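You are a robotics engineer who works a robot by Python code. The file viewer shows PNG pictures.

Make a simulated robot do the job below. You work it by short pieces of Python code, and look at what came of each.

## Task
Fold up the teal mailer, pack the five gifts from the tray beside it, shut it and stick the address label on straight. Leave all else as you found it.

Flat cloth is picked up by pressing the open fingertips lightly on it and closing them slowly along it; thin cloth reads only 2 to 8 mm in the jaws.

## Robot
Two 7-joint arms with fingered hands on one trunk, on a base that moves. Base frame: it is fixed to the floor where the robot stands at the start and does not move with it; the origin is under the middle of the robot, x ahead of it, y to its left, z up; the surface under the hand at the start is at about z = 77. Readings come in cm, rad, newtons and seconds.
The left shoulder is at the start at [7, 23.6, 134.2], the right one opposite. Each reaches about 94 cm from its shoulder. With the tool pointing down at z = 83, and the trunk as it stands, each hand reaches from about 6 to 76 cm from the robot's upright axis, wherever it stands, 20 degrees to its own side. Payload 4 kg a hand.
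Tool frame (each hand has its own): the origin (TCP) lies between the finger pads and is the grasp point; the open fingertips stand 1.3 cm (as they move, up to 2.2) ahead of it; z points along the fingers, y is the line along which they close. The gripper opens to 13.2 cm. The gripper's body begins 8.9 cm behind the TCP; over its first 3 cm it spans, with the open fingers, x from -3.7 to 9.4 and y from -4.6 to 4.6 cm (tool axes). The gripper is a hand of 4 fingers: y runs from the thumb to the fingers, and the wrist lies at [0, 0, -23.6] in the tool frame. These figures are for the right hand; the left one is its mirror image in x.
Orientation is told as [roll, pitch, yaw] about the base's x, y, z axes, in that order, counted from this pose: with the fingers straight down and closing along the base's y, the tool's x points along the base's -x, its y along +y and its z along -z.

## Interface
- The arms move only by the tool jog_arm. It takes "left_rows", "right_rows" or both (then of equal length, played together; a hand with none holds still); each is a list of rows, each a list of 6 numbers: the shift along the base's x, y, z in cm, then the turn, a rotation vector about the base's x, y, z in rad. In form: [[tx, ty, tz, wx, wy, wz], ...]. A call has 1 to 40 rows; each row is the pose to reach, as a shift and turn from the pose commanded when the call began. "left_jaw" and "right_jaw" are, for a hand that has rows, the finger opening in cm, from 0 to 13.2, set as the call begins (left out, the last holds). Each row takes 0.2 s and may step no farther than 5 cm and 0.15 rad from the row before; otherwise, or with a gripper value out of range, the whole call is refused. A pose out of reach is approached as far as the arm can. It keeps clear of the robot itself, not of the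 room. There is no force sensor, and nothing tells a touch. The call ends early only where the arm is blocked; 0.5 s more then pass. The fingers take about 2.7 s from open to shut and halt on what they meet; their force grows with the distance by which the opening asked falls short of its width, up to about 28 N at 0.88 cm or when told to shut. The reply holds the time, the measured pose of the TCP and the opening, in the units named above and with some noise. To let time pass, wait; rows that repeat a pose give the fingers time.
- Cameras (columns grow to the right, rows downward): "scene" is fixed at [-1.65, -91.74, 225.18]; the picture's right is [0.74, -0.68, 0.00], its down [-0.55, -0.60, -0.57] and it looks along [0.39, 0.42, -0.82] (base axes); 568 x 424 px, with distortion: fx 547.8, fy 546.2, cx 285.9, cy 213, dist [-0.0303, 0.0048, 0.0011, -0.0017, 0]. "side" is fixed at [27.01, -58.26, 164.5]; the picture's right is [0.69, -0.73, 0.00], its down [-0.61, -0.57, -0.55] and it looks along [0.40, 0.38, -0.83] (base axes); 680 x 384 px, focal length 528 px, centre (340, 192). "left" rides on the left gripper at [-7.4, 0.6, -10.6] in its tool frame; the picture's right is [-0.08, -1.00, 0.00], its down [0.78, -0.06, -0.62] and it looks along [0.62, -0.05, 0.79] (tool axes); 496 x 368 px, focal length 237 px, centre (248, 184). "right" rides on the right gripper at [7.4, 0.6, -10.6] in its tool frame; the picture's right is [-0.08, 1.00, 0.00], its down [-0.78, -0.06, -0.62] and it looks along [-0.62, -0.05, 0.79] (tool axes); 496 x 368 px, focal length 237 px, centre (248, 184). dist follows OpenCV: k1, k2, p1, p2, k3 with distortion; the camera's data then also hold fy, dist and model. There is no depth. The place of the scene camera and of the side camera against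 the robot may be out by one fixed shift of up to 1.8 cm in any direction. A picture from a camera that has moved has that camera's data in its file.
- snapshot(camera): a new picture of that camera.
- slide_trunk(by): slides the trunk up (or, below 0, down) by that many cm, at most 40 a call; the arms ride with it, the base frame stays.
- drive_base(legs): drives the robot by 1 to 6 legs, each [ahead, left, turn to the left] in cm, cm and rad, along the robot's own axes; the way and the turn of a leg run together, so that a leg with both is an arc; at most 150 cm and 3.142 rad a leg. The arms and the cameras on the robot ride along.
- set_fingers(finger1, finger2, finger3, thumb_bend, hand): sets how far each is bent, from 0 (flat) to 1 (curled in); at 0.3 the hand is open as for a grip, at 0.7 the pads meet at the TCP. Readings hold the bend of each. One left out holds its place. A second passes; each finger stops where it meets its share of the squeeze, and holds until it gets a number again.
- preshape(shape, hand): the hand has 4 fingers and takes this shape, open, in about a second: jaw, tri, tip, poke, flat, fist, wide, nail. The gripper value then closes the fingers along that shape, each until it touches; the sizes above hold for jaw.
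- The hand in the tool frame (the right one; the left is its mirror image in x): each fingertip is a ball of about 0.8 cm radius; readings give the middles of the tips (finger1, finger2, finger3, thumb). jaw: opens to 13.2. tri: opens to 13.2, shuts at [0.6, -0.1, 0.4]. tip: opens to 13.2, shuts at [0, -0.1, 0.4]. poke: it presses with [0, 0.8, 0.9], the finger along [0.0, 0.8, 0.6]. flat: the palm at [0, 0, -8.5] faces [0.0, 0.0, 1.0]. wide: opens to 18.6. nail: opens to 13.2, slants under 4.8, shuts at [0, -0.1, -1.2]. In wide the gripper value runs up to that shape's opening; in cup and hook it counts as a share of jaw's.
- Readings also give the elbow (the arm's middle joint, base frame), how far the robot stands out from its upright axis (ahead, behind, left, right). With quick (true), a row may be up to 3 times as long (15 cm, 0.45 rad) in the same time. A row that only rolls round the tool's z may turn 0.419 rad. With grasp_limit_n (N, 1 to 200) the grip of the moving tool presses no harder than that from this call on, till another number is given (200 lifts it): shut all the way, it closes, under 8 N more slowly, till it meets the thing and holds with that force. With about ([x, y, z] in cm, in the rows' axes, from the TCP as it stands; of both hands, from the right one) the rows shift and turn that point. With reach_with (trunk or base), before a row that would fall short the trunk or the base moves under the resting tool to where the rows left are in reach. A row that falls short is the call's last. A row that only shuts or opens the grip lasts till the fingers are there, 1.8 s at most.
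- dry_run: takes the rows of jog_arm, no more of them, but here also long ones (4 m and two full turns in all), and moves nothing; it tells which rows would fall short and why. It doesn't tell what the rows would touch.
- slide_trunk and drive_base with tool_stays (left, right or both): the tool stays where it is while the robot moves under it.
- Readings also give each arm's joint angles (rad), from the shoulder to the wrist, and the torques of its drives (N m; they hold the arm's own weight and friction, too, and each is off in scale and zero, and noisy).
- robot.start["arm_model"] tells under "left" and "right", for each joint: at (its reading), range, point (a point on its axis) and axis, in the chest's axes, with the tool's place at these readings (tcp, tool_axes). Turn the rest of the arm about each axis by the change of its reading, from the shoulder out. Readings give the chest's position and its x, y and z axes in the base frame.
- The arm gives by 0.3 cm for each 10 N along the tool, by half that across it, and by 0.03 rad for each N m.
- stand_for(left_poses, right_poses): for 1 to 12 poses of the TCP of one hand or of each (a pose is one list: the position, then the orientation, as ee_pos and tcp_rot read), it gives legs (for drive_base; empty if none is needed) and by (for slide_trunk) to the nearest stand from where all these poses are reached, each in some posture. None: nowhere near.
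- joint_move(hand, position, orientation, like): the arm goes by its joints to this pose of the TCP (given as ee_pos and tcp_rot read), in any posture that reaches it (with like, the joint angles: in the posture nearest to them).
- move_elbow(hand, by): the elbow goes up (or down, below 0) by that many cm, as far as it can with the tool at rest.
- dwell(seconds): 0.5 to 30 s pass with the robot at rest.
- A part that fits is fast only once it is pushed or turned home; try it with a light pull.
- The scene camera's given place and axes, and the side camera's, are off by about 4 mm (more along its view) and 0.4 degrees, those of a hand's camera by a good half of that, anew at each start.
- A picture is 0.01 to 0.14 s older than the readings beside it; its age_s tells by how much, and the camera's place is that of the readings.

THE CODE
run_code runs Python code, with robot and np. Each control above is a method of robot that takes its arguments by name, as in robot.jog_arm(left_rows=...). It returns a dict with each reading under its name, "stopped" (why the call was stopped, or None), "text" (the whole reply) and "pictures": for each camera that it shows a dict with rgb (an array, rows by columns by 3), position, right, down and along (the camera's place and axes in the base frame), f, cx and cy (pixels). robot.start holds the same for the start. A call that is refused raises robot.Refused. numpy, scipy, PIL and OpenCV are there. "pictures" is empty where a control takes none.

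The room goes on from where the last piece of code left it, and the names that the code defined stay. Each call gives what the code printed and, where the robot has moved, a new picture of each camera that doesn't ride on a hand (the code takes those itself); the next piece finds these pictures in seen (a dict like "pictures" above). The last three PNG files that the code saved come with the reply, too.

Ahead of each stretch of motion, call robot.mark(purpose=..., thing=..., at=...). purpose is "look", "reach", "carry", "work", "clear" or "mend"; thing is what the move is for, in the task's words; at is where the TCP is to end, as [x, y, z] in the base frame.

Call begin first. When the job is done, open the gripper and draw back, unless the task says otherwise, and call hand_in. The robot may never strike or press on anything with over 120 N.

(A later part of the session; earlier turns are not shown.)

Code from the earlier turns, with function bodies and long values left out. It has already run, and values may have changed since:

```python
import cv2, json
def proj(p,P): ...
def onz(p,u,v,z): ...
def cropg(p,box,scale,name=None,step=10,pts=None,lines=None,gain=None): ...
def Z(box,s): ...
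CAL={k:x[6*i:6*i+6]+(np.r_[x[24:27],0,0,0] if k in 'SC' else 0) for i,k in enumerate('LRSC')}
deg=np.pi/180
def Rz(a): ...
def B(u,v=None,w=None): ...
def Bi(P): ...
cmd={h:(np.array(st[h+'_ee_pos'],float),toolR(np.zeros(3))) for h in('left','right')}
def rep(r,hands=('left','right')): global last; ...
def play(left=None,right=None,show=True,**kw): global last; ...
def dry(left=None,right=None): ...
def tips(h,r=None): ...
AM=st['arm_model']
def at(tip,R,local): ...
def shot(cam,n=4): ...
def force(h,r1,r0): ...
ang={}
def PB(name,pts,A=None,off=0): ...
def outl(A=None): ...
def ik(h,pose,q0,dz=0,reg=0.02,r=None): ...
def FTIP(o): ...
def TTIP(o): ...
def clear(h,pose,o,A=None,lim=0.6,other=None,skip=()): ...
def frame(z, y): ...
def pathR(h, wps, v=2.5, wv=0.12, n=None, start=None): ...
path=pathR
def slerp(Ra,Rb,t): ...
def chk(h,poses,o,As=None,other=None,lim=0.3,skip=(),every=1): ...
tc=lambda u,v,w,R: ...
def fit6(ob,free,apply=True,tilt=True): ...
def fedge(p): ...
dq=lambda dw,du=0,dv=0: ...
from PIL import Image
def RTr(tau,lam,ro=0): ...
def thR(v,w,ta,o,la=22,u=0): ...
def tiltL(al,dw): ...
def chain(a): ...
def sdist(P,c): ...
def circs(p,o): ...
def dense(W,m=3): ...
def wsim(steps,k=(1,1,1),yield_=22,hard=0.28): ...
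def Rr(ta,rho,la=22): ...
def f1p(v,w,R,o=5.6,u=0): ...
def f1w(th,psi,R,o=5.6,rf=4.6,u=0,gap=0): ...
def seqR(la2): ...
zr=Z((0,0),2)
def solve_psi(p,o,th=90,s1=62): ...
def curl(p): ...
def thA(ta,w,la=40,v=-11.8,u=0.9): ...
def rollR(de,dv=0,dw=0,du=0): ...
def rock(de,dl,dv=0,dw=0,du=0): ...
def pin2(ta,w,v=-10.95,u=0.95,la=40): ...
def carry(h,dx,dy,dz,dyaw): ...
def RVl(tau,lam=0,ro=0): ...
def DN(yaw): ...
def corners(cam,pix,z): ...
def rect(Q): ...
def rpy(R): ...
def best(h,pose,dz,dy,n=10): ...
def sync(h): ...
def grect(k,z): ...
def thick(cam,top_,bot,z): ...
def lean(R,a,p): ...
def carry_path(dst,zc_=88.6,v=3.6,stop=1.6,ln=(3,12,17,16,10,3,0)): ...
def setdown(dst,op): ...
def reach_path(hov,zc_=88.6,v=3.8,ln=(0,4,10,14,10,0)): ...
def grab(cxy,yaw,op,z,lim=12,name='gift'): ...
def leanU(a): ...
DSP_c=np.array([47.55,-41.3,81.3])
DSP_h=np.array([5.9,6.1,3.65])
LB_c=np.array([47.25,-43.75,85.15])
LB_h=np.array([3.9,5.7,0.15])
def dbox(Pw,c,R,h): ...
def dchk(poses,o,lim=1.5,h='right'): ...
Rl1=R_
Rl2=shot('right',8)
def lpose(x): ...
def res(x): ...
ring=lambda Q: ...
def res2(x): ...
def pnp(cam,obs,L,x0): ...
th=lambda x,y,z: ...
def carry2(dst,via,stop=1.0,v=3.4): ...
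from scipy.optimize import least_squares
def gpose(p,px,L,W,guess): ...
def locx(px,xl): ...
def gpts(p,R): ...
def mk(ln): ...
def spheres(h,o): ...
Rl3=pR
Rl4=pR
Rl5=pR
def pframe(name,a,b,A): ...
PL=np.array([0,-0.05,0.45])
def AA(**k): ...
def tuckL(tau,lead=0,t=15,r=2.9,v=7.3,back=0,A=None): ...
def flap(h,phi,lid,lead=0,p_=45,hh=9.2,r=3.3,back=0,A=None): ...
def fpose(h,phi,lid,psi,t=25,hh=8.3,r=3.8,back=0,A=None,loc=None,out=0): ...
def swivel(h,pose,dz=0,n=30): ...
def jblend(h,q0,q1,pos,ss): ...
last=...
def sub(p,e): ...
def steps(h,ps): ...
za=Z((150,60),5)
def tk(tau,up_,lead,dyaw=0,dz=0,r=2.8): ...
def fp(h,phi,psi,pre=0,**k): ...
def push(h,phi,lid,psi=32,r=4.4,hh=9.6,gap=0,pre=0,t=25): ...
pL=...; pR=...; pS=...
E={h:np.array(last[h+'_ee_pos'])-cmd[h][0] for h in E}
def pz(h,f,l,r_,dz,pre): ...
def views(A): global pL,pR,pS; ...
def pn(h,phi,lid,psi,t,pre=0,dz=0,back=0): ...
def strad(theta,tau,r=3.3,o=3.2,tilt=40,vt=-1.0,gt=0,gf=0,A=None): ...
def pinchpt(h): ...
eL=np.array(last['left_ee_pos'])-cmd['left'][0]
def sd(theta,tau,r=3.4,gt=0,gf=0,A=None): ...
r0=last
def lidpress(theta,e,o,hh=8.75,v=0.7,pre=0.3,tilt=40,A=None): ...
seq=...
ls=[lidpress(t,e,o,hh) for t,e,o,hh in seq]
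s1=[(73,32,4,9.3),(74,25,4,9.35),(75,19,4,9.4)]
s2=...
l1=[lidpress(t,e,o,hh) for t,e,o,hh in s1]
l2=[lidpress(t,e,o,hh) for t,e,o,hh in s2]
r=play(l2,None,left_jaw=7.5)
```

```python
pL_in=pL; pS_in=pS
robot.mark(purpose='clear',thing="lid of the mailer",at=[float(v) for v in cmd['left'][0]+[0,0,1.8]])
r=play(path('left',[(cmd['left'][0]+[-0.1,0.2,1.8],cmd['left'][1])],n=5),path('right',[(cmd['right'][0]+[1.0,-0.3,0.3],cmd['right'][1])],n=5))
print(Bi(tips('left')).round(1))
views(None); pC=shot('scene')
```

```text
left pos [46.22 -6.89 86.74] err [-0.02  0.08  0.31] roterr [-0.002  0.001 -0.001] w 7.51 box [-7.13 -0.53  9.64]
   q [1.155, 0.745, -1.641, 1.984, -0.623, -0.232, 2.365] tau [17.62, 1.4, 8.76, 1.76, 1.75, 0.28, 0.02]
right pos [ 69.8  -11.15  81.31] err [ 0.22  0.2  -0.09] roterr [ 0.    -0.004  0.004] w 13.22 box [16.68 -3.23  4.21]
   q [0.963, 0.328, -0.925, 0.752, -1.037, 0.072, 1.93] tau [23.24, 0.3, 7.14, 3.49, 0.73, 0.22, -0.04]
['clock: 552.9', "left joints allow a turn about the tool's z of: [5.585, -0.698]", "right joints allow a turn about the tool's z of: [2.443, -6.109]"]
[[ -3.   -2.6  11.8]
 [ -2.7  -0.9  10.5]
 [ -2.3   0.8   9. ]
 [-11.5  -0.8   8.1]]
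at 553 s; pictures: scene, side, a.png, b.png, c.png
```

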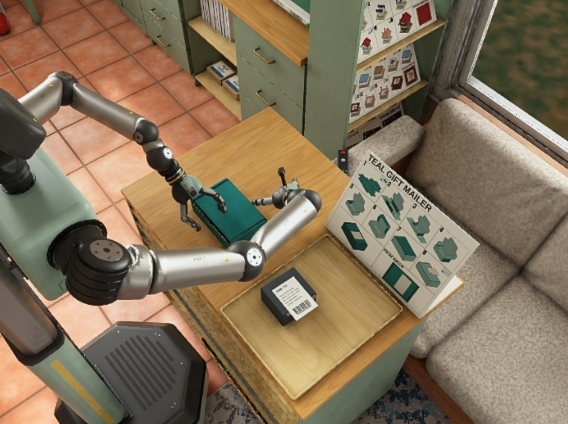

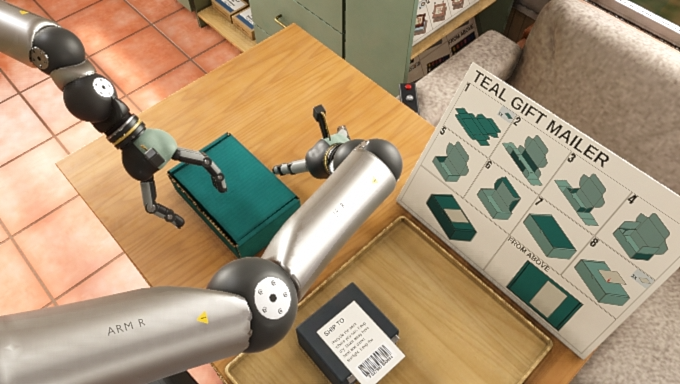

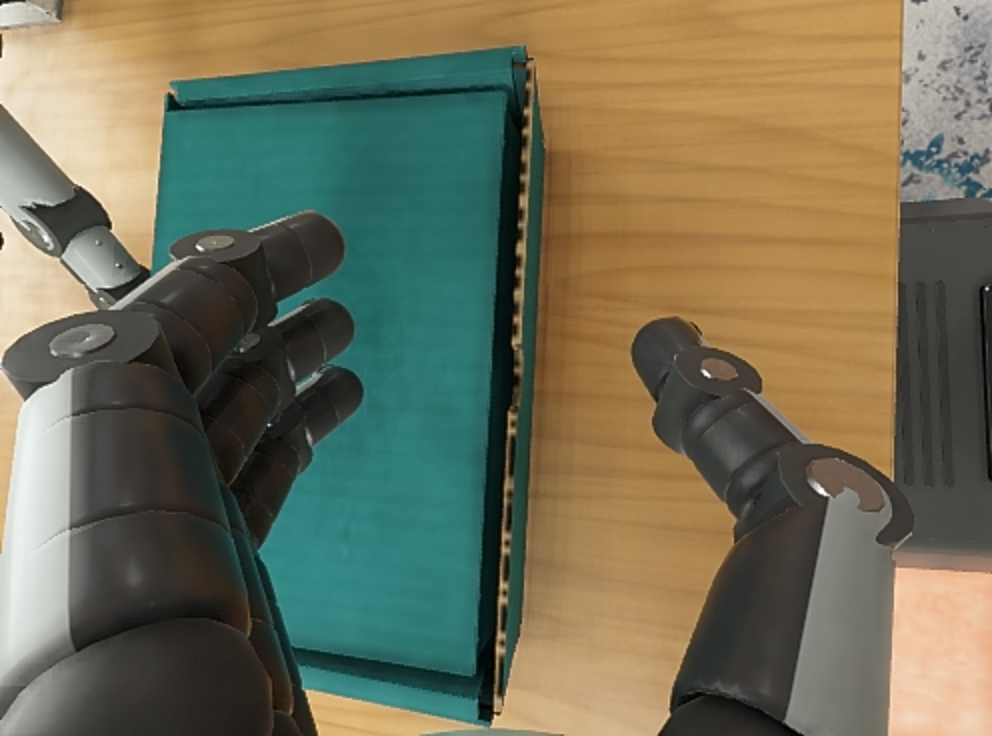

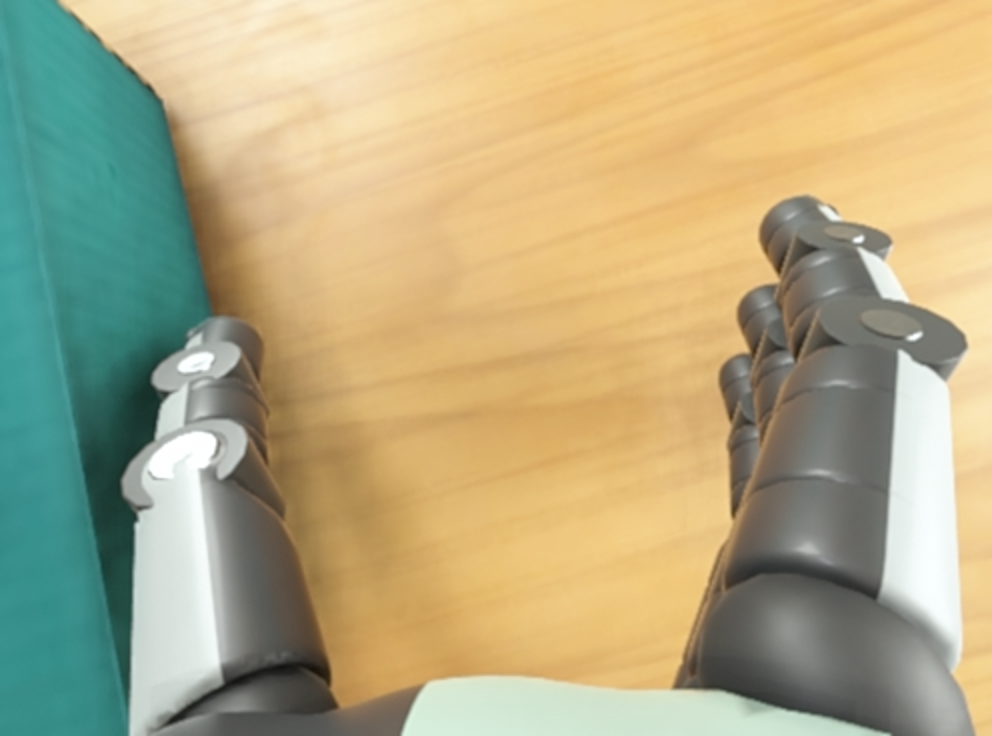

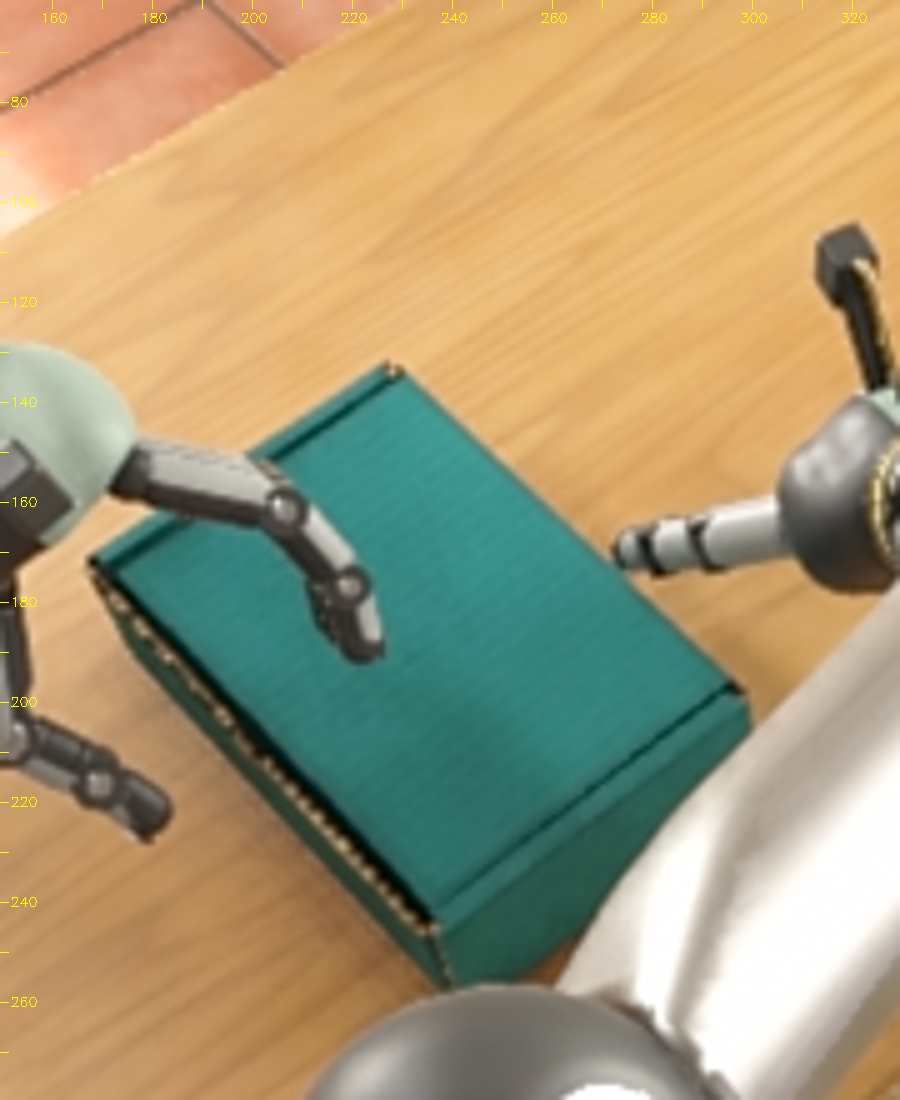

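```python
ang.update(lid=90,Bk=89,tuck=86)
ob=[(pL,zr(531,62),'F',(-13.5,-10.5)),(pL,zr(498,712),'F',(-13.5,10.5)),(pL,zr(504,91),'lid',(26.85,-9.65)),(pL,zr(476,675),'lid',(26.85,9.65)),(pL,zr(168,111),'lid',(13.45,-9.65)),(pL,zr(545,148),'floor',(-6.92,-10.8)),
(pS,za(92,566),'F',(-13.5,10.5)),(pS,za(431,931),'F',(-13.5,-10.5)),(pS,za(745,690),'Bk',(13.45,-10.5)),(pS,za(398,370),'Bk',(13.45,10.5)),(pS,za(436,905),'lid',(26.85,-9.65)),(pS,za(118,568),'lid',(26.85,9.65)),
(pR,zr(164,103),'floor',(6.92,10.8))]
c,R=fit6(ob,['F','Bk','lid'],apply=True,tilt=False); print('theta',ang['lid']+ang['Bk']-90,PB('lid',[(13.45,0),(26.85,0)],ang))
Hm=cv2.getPerspectiveTransform(np.float32([(641,643),(380,649),(387,479),(623,473)]),np.float32([(-10.9,7.05),(10.9,7.05),(10.9,-7.05),(-10.9,-7.05)]))
print('card label (right+, far+)',cv2.perspectiveTransform(np.float32([[(441,490),(526,489),(531,629),(442,632)]]),Hm).round(2))
Image.fromarray(Rl1['rgb']).resize((992,736),Image.BICUBIC).save('a.png'); Image.fromarray(Rl2['rgb']).resize((992,736),Image.BICUBIC).save('b.png')
cropg(pS,(400,60,680,370),3,'c.png');
```

```text
c [53.47 -6.64 77.1 ] yaw -3.69 roll,pitch [-0. -0.] {'F': 86.4, 'Bk': 89.0, 'lid': 91.5} res [ 0.3 -1.6 -0.9 -0.2  0.4 -0.3 -1.9 -0.3  1.6  1.9 -0.6  0.1 -0.5  0.7 -0.4  0.5 -0.2  0.8 -0.4 -0.4  0.  -0.1  1.2  1.  -1.1 -5.7]
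theta 90.44698452373515 [[ 7.035  0.     6.649]
 [-6.364  0.     6.544]]
card label (right+, far+) [[[ 5.89 -5.92]
  [-1.9  -5.82]
  [-1.79  5.8 ]
  [ 5.72  5.87]]]
at 553 s; pictures: a.png, b.png, c.png
```

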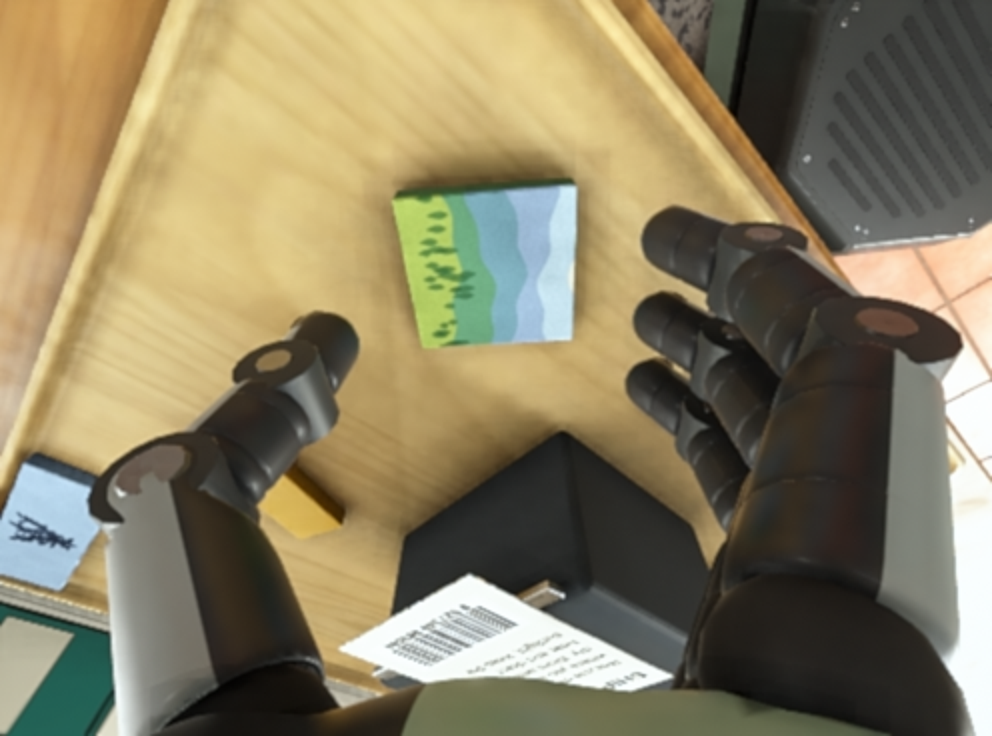

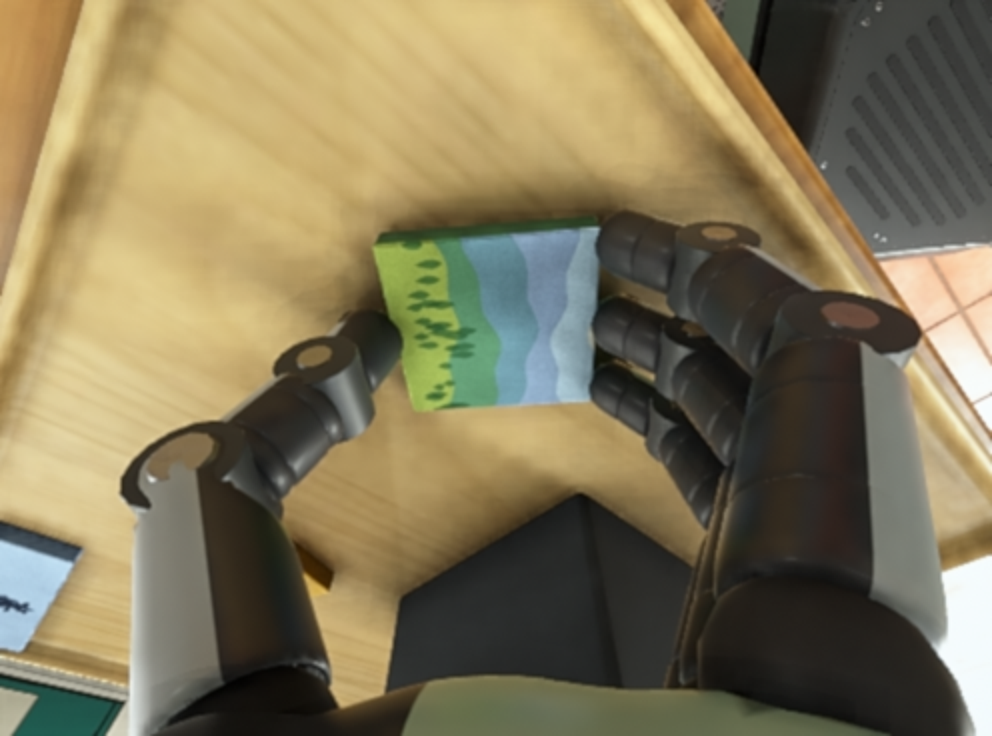

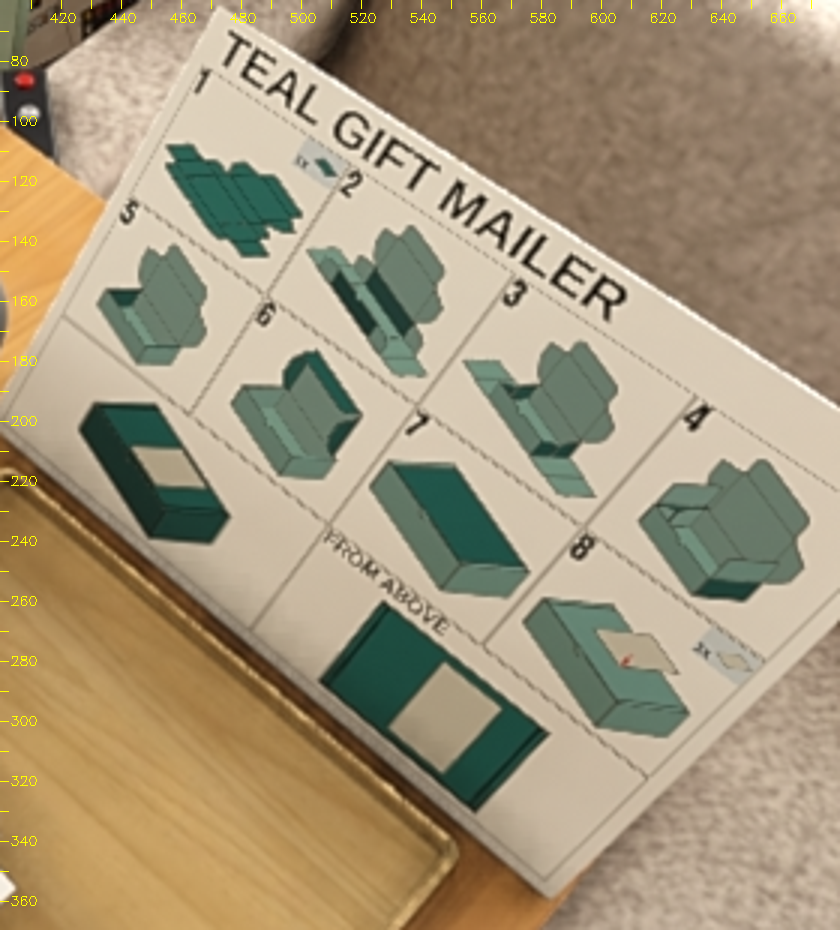

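```python
cropg(pS,(285,275,420,384),8,'a.png',gain=0.8)
cropg(pC,(250,255,330,335),12,'b.png',gain=0.8)
im=np.hstack([cropg(Rl3,(0,40,130,260),4,None),cropg(Rl5,(0,60,130,280),4,None)]); Image.fromarray(im).save('c.png')
print(DSP_c,DSP_h,LB_c,LB_h,CAL)
```

```text
[ 47.55 -41.3   81.3 ] [5.9  6.1  3.65] [ 47.25 -43.75  85.15] [3.9  5.7  0.15] {'L': array([-0.124, -0.074, -0.241, -0.001,  0.001,  0.   ]), 'R': array([ 0.032,  0.117,  0.097,  0.001, -0.   , -0.001]), 'S': array([ 0.348, -0.191, -0.251,  0.002,  0.003, -0.003]), 'C': array([ 0.41 , -0.177, -0.378, -0.002, -0.003, -0.003])}
at 553 s; pictures: a.png, b.png, c.png
```

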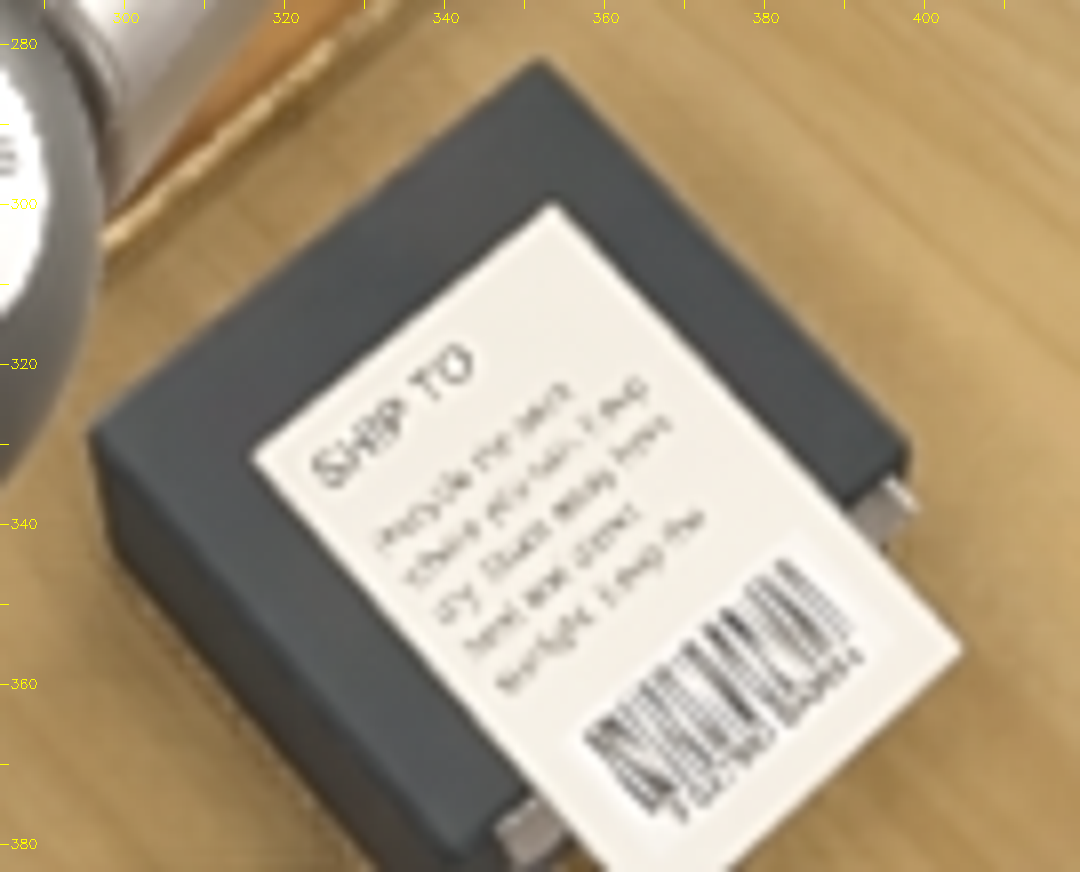

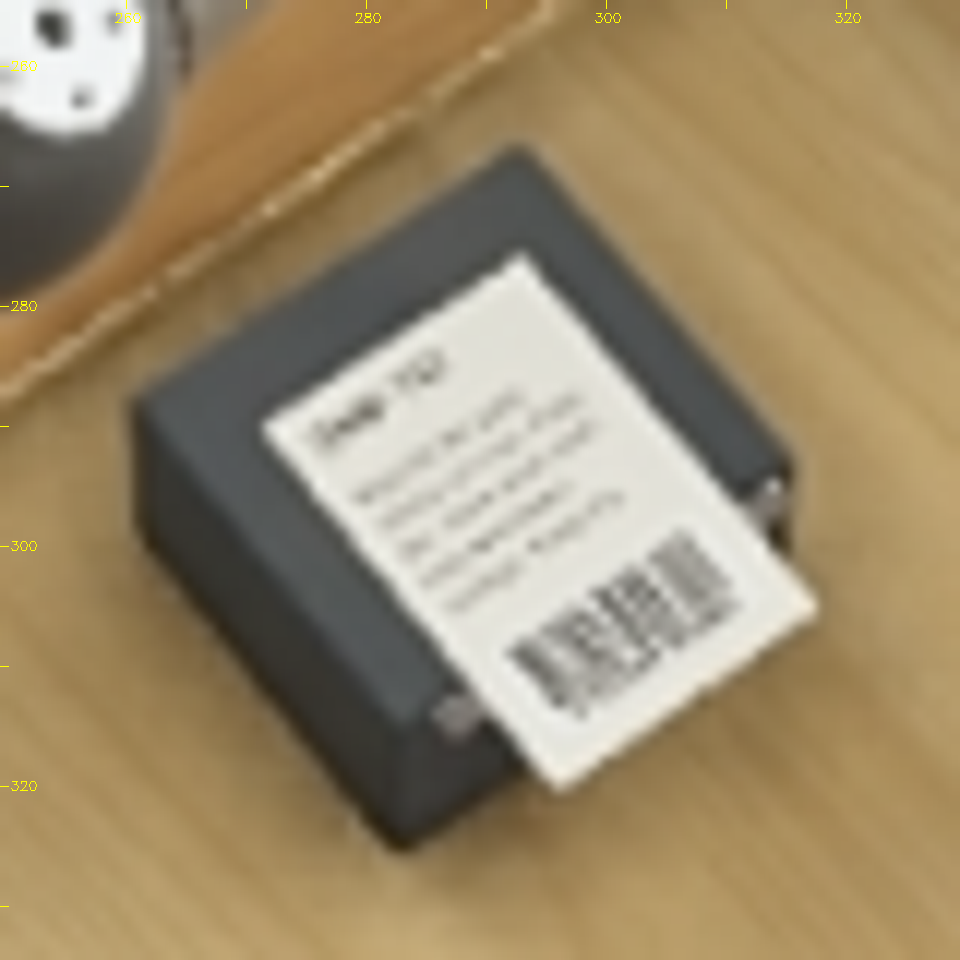

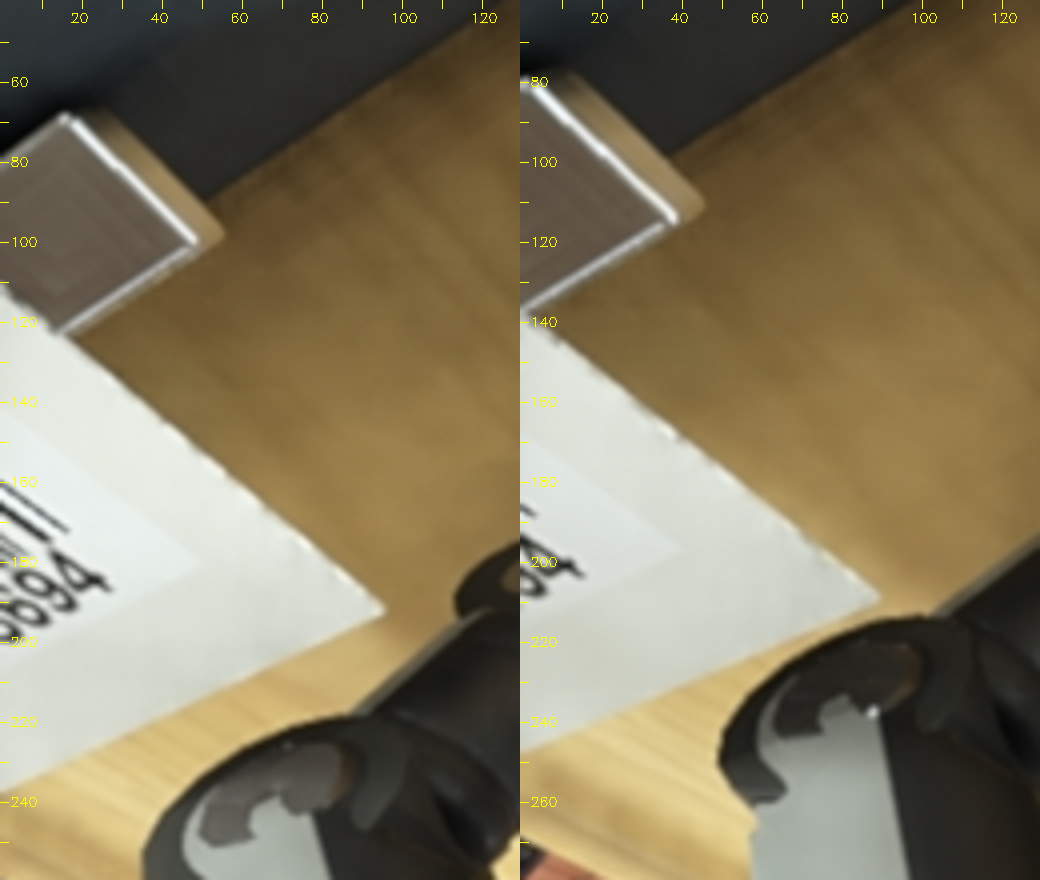

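```python
z3=Z((0,40),4); z5=lambda x,y:Z((0,60),4)(x-520,y); zs=Z((285,275),8); zc=Z((250,255),12)
def T3(obs):
    def f(x): return np.concatenate([(proj(p,x[None])[0]-np.array(uv))*w for p,uv,w in obs])
    s=least_squares(f,[48,-46,85]); return s.x,s.fun.round(1)
print('free corner +x',*T3([(Rl3,z3(386,610),1),(Rl5,z5(882,597),1),(Rl4,zr(114,549),1),(Rl1,zr(341,649),1)]))
print('   with fixed',*T3([(Rl3,z3(386,610),1),(Rl4,zr(114,549),1),(pS,zs(965,651),3),(pC,zc(820,606),3)]))
print('free corner -x',*T3([(Rl1,zr(470,575),1),(pC,zc(559,794),2)]))
print('peel corner',*T3([(Rl3,z3(197,247),1),(Rl5,z5(678,222),1),(pS,zs(915,508),3)]))
print('label x peel',*T3([(Rl3,z3(58,335),1),(pS,zs(880,548),3)]))
for z in (84.9,85.1):
    C=np.array([onz(pC,*zc(*q),z) for q in((260,430),(523,252),(820,606),(559,794))]); S_=np.array([onz(pS,*zs(*q),z) for q in((249,457),(553,202),(965,651))])
    print(z,C.round(2).tolist(),S_.round(2).tolist(),np.linalg.norm(S_[0]-S_[1]),np.linalg.norm(S_[2]-S_[1]))
```

```text
free corner +x [ 50.642 -49.972  84.998] [-0.8  0.5  1.4 -2.6 -0.7  1.6 -1.2 -2.2]
   with fixed [ 50.614 -49.953  84.949] [-1.1 -0.6 -0.8 -0.6  3.3  0.8  2.   2.1]
free corner -x [ 42.965 -49.206  85.175] [0.6 0.1 1.3 0.4]
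peel corner [ 51.991 -47.679  84.968] [-1.4  2.2  0.  -3.4  4.4  3.5]
label x peel [ 50.913 -47.523  85.031] [-0.5 -0.6  1.6  1.5]
84.9 [[44.11, -37.44, 84.9], [51.94, -38.17, 84.9], [50.64, -49.66, 84.9], [42.96, -48.97, 84.9]] [[44.07, -37.43, 84.9], [51.86, -38.23, 84.9], [50.55, -49.8, 84.9]] 7.831512279111282 11.646390570330396
85.1 [[44.04, -37.52, 85.1], [51.86, -38.25, 85.1], [50.57, -49.72, 85.1], [42.9, -49.03, 85.1]] [[44.02, -37.48, 85.1], [51.79, -38.28, 85.1], [50.49, -49.82, 85.1]] 7.8117727584022525 11.617035554382625
at 553 s; pictures: none, as the robot has not moved
```

```python
LF=np.array([46.78,-49.58,84.98]); LAZ=84.1   # middle of the free edge, azimuth towards the far end
def HW_(az,pitch=0,roll=0):
    z=np.array([np.cos(az*deg)*np.cos(pitch*deg),np.sin(az*deg)*np.cos(pitch*deg),-np.sin(pitch*deg)]); y=np.array([0,0,1.])-z*z[2]; y/=np.linalg.norm(y)
    return np.stack([np.cross(y,z),y,z],1)@Rz(roll)
ea=np.array([np.cos(LAZ*deg),np.sin(LAZ*deg),0]); PP=LF+1.25*ea
def best(h,pose,dz,dy=0,dx=0,n=16):
    r=dict(last); r['chest position']=np.array(last['chest position'])+[dx,dy,0]
    lo,hi=np.array(AM[h]['range']).T; rng=np.random.default_rng(1); out=[]
    for i in range(n):
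        q0=np.array([rng.uniform(-0.3,1.3),rng.uniform(-0.3,1.5),rng.uniform(-1.8,1),1.3,rng.uniform(-1.3,1.3),rng.uniform(-1.5,1.5),rng.uniform(-1,2)])
        q,e,el=ik(h,pose,q0,dz,r=r)
        if e<0.2: out.append((np.minimum(q-lo,hi-q).min(),q,el))
    if not out: return None
    m,q,el=max(out,key=lambda a:a[0]); return round(m,2),q.round(2),el.round(0)
for az in (84,70,60):
    for dz,dy in ((0,0),(-10,0),(-20,0),(0,-15),(-10,-15),(0,-30)):
        print(az,dz,dy,best('right',at(PP,HW_(az,8),PL),dz,dy))
print('place')
for az in (-4,-18,-28):
    for dz,dy in ((0,0),(-10,0),(-20,0),(0,-15),(-10,-15)):
        print(az,dz,dy,best('right',at(B([-4.2,-2,9.8]),HW_(az,18),PL),dz,dy))
```

```text
84 0 0 (0.15, array([ 0.76,  0.89, -1.6 ,  0.45, -0.04,  1.85,  0.71]), array([ 24., -53., 111.]))
84 -10 0 (0.35, array([ 0.95,  1.23, -1.66,  0.99, -0.03,  1.66,  0.85]), array([ 18., -60., 110.]))
84 -20 0 (0.4, array([ 1.39,  1.41, -1.93,  1.24, -0.09,  1.61,  0.95]), array([ 15., -62., 106.]))
84 0 -15 (0.72, array([ 0.66,  1.02, -1.26,  1.1 , -0.74,  1.28,  0.19]), array([ 20., -71., 113.]))
84 -10 -15 (0.83, array([ 0.58,  1.24, -1.03,  1.45, -0.63,  1.18,  0.47]), array([ 16., -75., 108.]))
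84 0 -30 (1.05, array([ 0.53,  0.95, -1.16,  1.46, -0.42,  0.9 ,  0.5 ]), array([ 19., -85., 110.]))
70 0 0 (0.51, array([ 0.48,  1.12, -1.2 ,  0.88, -0.09,  1.5 ,  0.72]), array([ 16., -58., 113.]))
70 -10 0 (0.64, array([ 0.34,  1.31, -0.8 ,  1.17, -0.68,  1.37,  0.4 ]), array([ 13., -61., 109.]))
70 -20 0 (0.69, array([-0.32,  1.43,  0.02,  1.41, -0.61,  1.32,  0.65]), array([  8., -63., 103.]))
70 0 -15 (0.99, array([ 0.15,  1.08, -0.71,  1.37, -0.48,  1.02,  0.45]), array([ 12., -73., 111.]))
70 -10 -15 (0.85, array([-0.13,  1.19, -0.27,  1.66, -0.53,  0.92,  0.61]), array([  8., -75., 105.]))
70 0 -30 (0.89, array([ 0.04,  0.85, -0.54,  1.62, -0.58,  0.62,  0.4 ]), array([ 11., -84., 105.]))
60 0 0 (0.73, array([ 0.28,  1.14, -1.19,  0.99,  0.69,  1.27,  1.35]), array([ 13., -59., 113.]))
60 -10 0 (0.85, array([-0.3 ,  1.23, -0.05,  1.36, -0.61,  1.15,  0.53]), array([  6., -61., 107.]))
60 -20 0 (0.82, array([ 0.55,  1.65, -1.34,  1.57,  0.65,  1.09,  1.49]), array([  8., -63., 109.]))
60 0 -15 (0.99, array([-0.15,  1.05, -0.43,  1.52, -0.33,  0.85,  0.55]), array([  7., -73., 110.]))
60 -10 -15 (0.74, array([-0.38,  0.96,  0.14,  1.78, -0.71,  0.7 ,  0.55]), array([  2., -72., 100.]))
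60 0 -30 (0.79, array([-0.2 ,  0.68, -0.23,  1.72, -0.65,  0.43,  0.33]), array([  4., -80., 101.]))
place
-4 0 0 (0.43, array([-0.21,  0.06, -0.93,  1.91,  1.04, -0.28, -0.2 ]), array([  1., -28.,  94.]))
-4 -10 0 (0.34, array([-0.22, -0.06, -0.94,  2.17,  1.13, -0.38, -0.56]), array([  1., -24.,  84.]))
-4 -20 0 (0.11, array([-0.18, -0.3 , -0.97,  2.36,  1.27, -0.43, -1.01]), array([  3., -16.,  76.]))
-4 0 -15 (0.15, array([-0.01, -0.26, -1.17,  1.46,  1.28, -0.25, -0.14]), array([  8., -32.,  95.]))
-4 -10 -15 (0.06, array([ 0.01, -0.32, -1.2 ,  1.71,  1.4 , -0.31, -0.46]), array([  8., -30.,  86.]))
-18 0 0 (0.22, array([-0.21, -0.18, -0.9 ,  1.74,  1.22, -0.12, -0.25]), array([  2., -20.,  95.]))
-18 -10 0 (0.13, array([-0.21, -0.27, -0.94,  2.  ,  1.3 , -0.16, -0.59]), array([  2., -17.,  86.]))
-18 -20 0 (0.0, array([-0.1 , -0.4 , -1.02,  2.18,  1.47, -0.18, -0.94]), array([  6., -13.,  77.]))
-18 0 -15 (0.02, array([ 1.04, -0.23, -2.12,  1.42,  0.24, -1.98,  1.99]), array([ 35., -33., 110.]))
-18 -10 -15 None
-28 0 0 (0.07, array([-0.14, -0.31, -0.9 ,  1.57,  1.4 , -0.06, -0.19]), array([  4., -16.,  96.]))
-28 -10 0 (0.0, array([-0.17, -0.4 , -0.92,  1.85,  1.41, -0.03, -0.54]), array([  4., -13.,  87.]))
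-28 -20 0 None
-28 0 -15 None
-28 -10 -15 None
at 553 s; pictures: none, as the robot has not moved
```

```python
AZ=74; RP_=HW_(AZ,4); GP=at(PP,RP_,PL); eR0=np.array([0.1,0.05,-0.1])
pre=(GP[0]-4.2*RP_[:,2]-eR0,RP_)
p0,R0_=cmd['right']
W=[(np.array([68.5,-14,88.5]),slerp(R0_,RP_,0.06)),(np.array([62,-30,94]),slerp(R0_,HW_(55,14),0.5)),(np.array([53,-48,93]),slerp(R0_,HW_(55,14),0.92)),(np.array([46.3,-54.8,88.2]),HW_(66,7)),pre]
rp=pathR('right',W,v=3.6,wv=0.135); print(len(rp))
oo=np.clip(13.2-0.95*np.arange(len(rp)),3.6,13.2)
chk('right',rp[:7],oo,lim=1.0); dchk(rp+[GP],np.r_[oo,3.6],lim=1.5)
LW=tc(4.0,7.5,14.0,RVl(50,8))
lp=pathR('left',[tc(-4,2.5,13.0,slerp(cmd['left'][1],LW[1],0.35)),LW],n=14)
chk('left',lp,4,lim=1.0,every=3)
dry(lp,rp+[GP])
q=np.array(last['right_joint angles'])
for p in rp[::3]+[rp[-1],GP]:
    q,e,el=ik('right',p,q); print(p[0].round(0),np.round(q,2),round(e,2),np.round(el),'wrist',(p[0]-23.6*p[1][:,2]).round(0))
```

```text
20
0 [16.3 -3.8  5.2] {}
1 [16.1 -4.5  7.7] {}
2 [15.7 -5.8 10.7] {}
3 [15.  -7.7 12.5] {}
4 [ 14.2 -10.3  14. ] {}
5 [ 13.2 -13.6  15.2] {}
6 [ 12.  -17.1  16.2] {}
20 [ 46.8 -48.8  85.1] {'thtip/disp': 0.3, 'f1tip/label': 1.5}
0 [-7.1 -0.6  9.6] {}
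3 [-5.3  1.3 12.2] {}
6 [-2.8  3.5 13.3] {}
9 [ 0.4  5.6 13.8] {}
12 [ 3.7  7.4 14. ] {}
13 [ 4.   7.5 14. ] {}
every row is in reach
left fingertips at the last pose, as now bent (base frame): [[62.5, -1.2, 92.4], [62.4, 0.6, 90.9], [62.3, 2.3, 89.3], [53.2, 0.0, 91.0]]
right fingertips at the last pose, as now bent (base frame): [[45.0, -47.0, 92.3], [47.2, -47.6, 92.3], [49.5, -48.2, 92.3], [47.0, -48.7, 77.4]]
[ 70. -12.  82.] [ 0.96  0.34 -0.92  0.78 -1.05  0.07  1.94] 0.0 [ 36. -38. 111.] wrist [ 64. -27.  99.]
[ 68. -15.  90.] [ 0.9   0.55 -0.82  1.17 -1.09  0.03  2.  ] 0.0 [ 32. -45. 111.] wrist [ 62. -32. 105.]
[ 64. -24.  93.] [ 0.7   0.87 -0.71  1.52 -0.93  0.11  1.75] 0.0 [ 24. -54. 112.] wrist [ 55. -41. 107.]
[ 60. -34.  94.] [ 0.35  1.1  -0.48  1.63 -0.72  0.32  1.36] 0.0 [ 15. -59. 114.] wrist [ 48. -51. 105.]
[ 56. -44.  93.] [ 0.01  1.26 -0.35  1.54 -0.43  0.66  1.04] 0.0 [ 10. -61. 117.] wrist [ 42. -61. 102.]
[ 50. -52.  91.] [ 0.15  1.28 -0.65  1.16 -0.34  1.21  0.75] 0.0 [ 11. -61. 118.] wrist [ 38. -72.  97.]
[ 46. -53.  86.] [ 0.56  0.98 -1.27  0.49 -0.01  1.82  0.79] 0.0 [ 19. -55. 111.] wrist [ 38. -76.  88.]
[ 46. -53.  85.] [ 0.59  0.91 -1.31  0.37  0.01  1.89  0.8 ] 0.0 [ 21. -54. 109.] wrist [ 39. -75.  87.]
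[ 47. -49.  85.] [ 0.54  1.   -1.27  0.68 -0.    1.68  0.79] 0.0 [ 19. -56. 111.] wrist [ 40. -71.  87.]
at 553 s; pictures: scene, side
```

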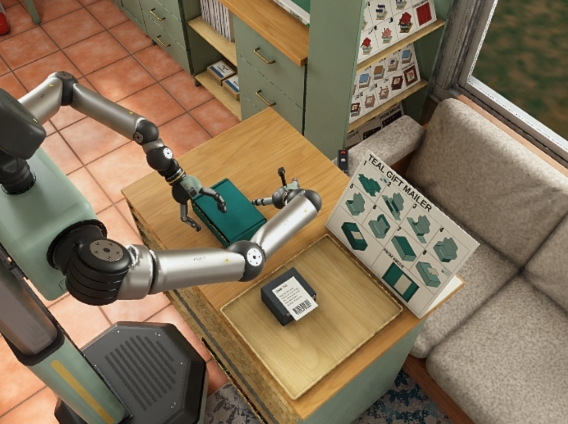

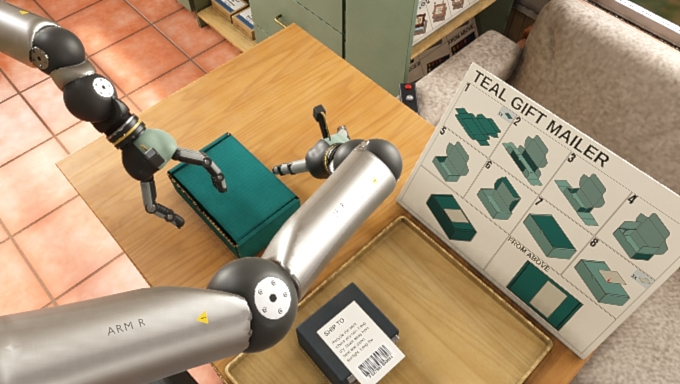

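```python
AZ=72; RP_=HW_(AZ,4); GP=at(PP,RP_,PL)
pre=(GP[0]-3.6*RP_[:,2]-eR0,RP_)
W=[(np.array([68.5,-14,88.5]),slerp(R0_,RP_,0.06)),(np.array([62,-30,94]),slerp(R0_,HW_(55,14),0.5)),(np.array([53,-47,93]),slerp(R0_,HW_(55,14),0.92)),(np.array([46.3,-53.6,88.4]),HW_(65,7)),pre]
rp=pathR('right',W,v=3.6,wv=0.135); oo=np.clip(13.2-0.95*np.arange(len(rp)),3.2,13.2); dchk(rp,oo,lim=1.3)
d=dry(lp,rp)
if 'every row' in d['text']:
    robot.mark(purpose='reach',thing="address label",at=[float(v) for v in GP[0]])
    r=play(lp,rp,left_jaw=1.0,right_jaw=3.2,grasp_limit_n=15)
    pL=shot('left'); pR=shot('right'); pS=shot('side'); pC=shot('scene')
    lab=[np.array([[50.63,-49.96,84.98],[42.93,-49.2,84.98],[44.1,-37.6,84.98],[51.85,-38.35,84.98],[50.63,-49.96,84.98]])]
    Image.fromarray(cropg(pL,(0,0,496,368),2,None,step=None,lines=outl(ang),gain=0.8)).save('a.png')
    Image.fromarray(cropg(pR,(0,0,496,368),2,None,step=None,lines=lab,gain=0.8)).save('b.png')
    cropg(pS,(150,110,330,280),5,'c.png',gain=0.8)
```

```text
every row is in reach
left fingertips at the last pose, as now bent (base frame): [[62.5, -1.2, 92.4], [62.4, 0.6, 90.9], [62.3, 2.3, 89.3], [53.2, 0.0, 91.0]]
right fingertips at the last pose, as now bent (base frame): [[43.9, -50.4, 92.7], [46.0, -51.1, 92.7], [48.3, -51.7, 92.7], [45.8, -52.2, 77.7]]
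left pos [57.81  0.77 91.22] err [-0.14  0.18  0.12] roterr [-0.     0.002 -0.007] w 0.91 box [ 3.85  7.67 14.12]
   q [1.356, 0.714, -1.588, 1.58, -0.864, 0.25, 2.519] tau [21.64, 1.56, 9.52, 0.12, 1.42, 0.33, 0.1]
right pos [ 45.87 -51.95  85.17] err [ 0.31  0.28 -0.24] roterr [-0.002  0.001 -0.003] w 3.29 box [ -4.67 -45.71   8.07]
   q [0.531, 1.028, -1.25, 0.63, -0.11, 1.728, 0.689] tau [11.59, 16.44, 6.41, -1.96, 0.69, 0.35, 0.08]
['clock: 558.1', "left joints allow a turn about the tool's z of: [5.934, -0.524]", "right joints allow a turn about the tool's z of: [3.142, -4.712]"]
at 558 s; pictures: scene, side, a.png, b.png, c.png
```

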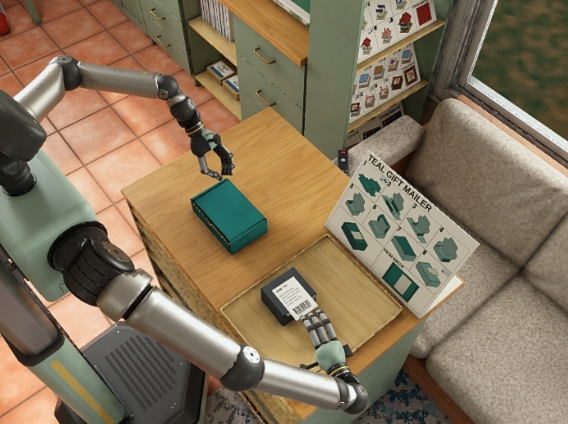

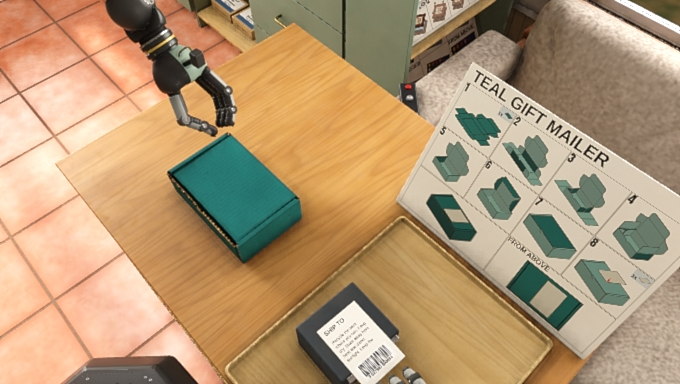

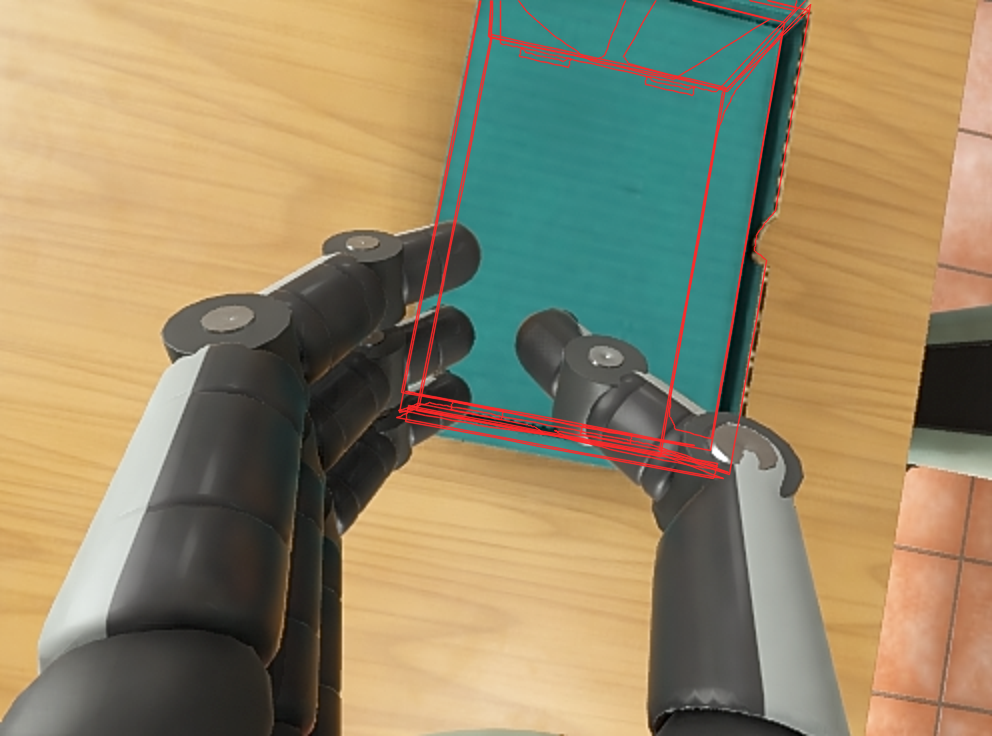

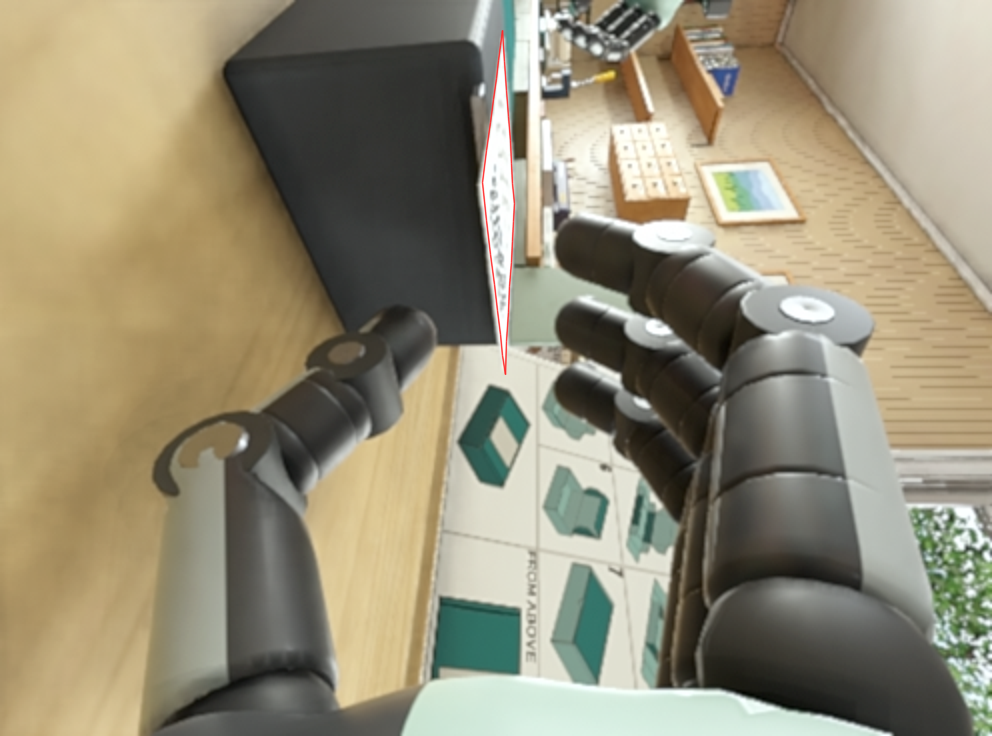

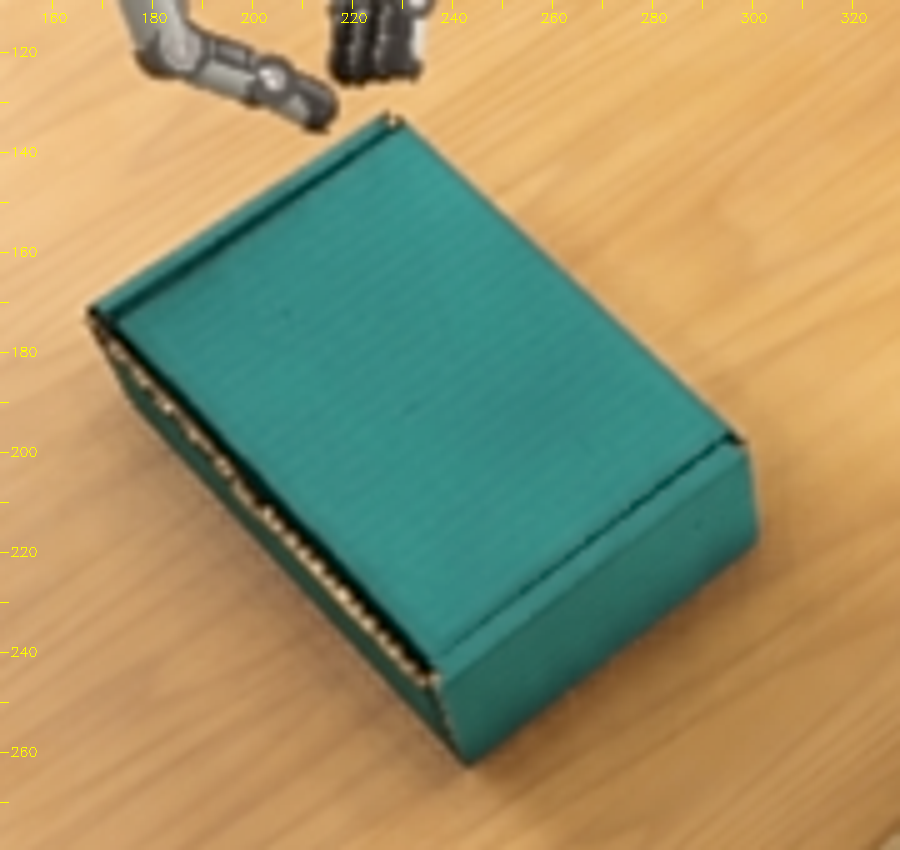

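```python
eR=np.array(last['right_ee_pos'])-cmd['right'][0]
g=(GP[0]-eR+[0,-0.03,-0.05],RP_)
r=play(None,path('right',[g],n=5),right_jaw=1.6); r0=r
pR=shot('right'); Image.fromarray(cropg(pR,(120,60,400,300),4,None,lines=lab,gain=0.8)).save('a.png')
T=tips('right'); print(T.round(2),((T-LF)@ea).round(2))
```

```text
right pos [ 46.78 -48.97  85.23] err [ 0.32  0.1  -0.02] roterr [-0.003 -0.001 -0.003] w 1.76 box [ -3.95 -42.68   8.13]
   q [0.499, 1.066, -1.206, 0.791, -0.136, 1.607, 0.674] tau [11.46, 15.27, 6.68, -1.7, 0.82, 0.42, 0.05]
['clock: 559.6', "right joints allow a turn about the tool's z of: [3.316, -4.887]"]
[[ 44.86 -47.66  86.76]
 [ 46.93 -48.44  86.87]
 [ 49.12 -49.1   86.77]
 [ 46.86 -48.79  83.51]] [1.71 1.15 0.72 0.79]
at 560 s; pictures: scene, side, a.png
```

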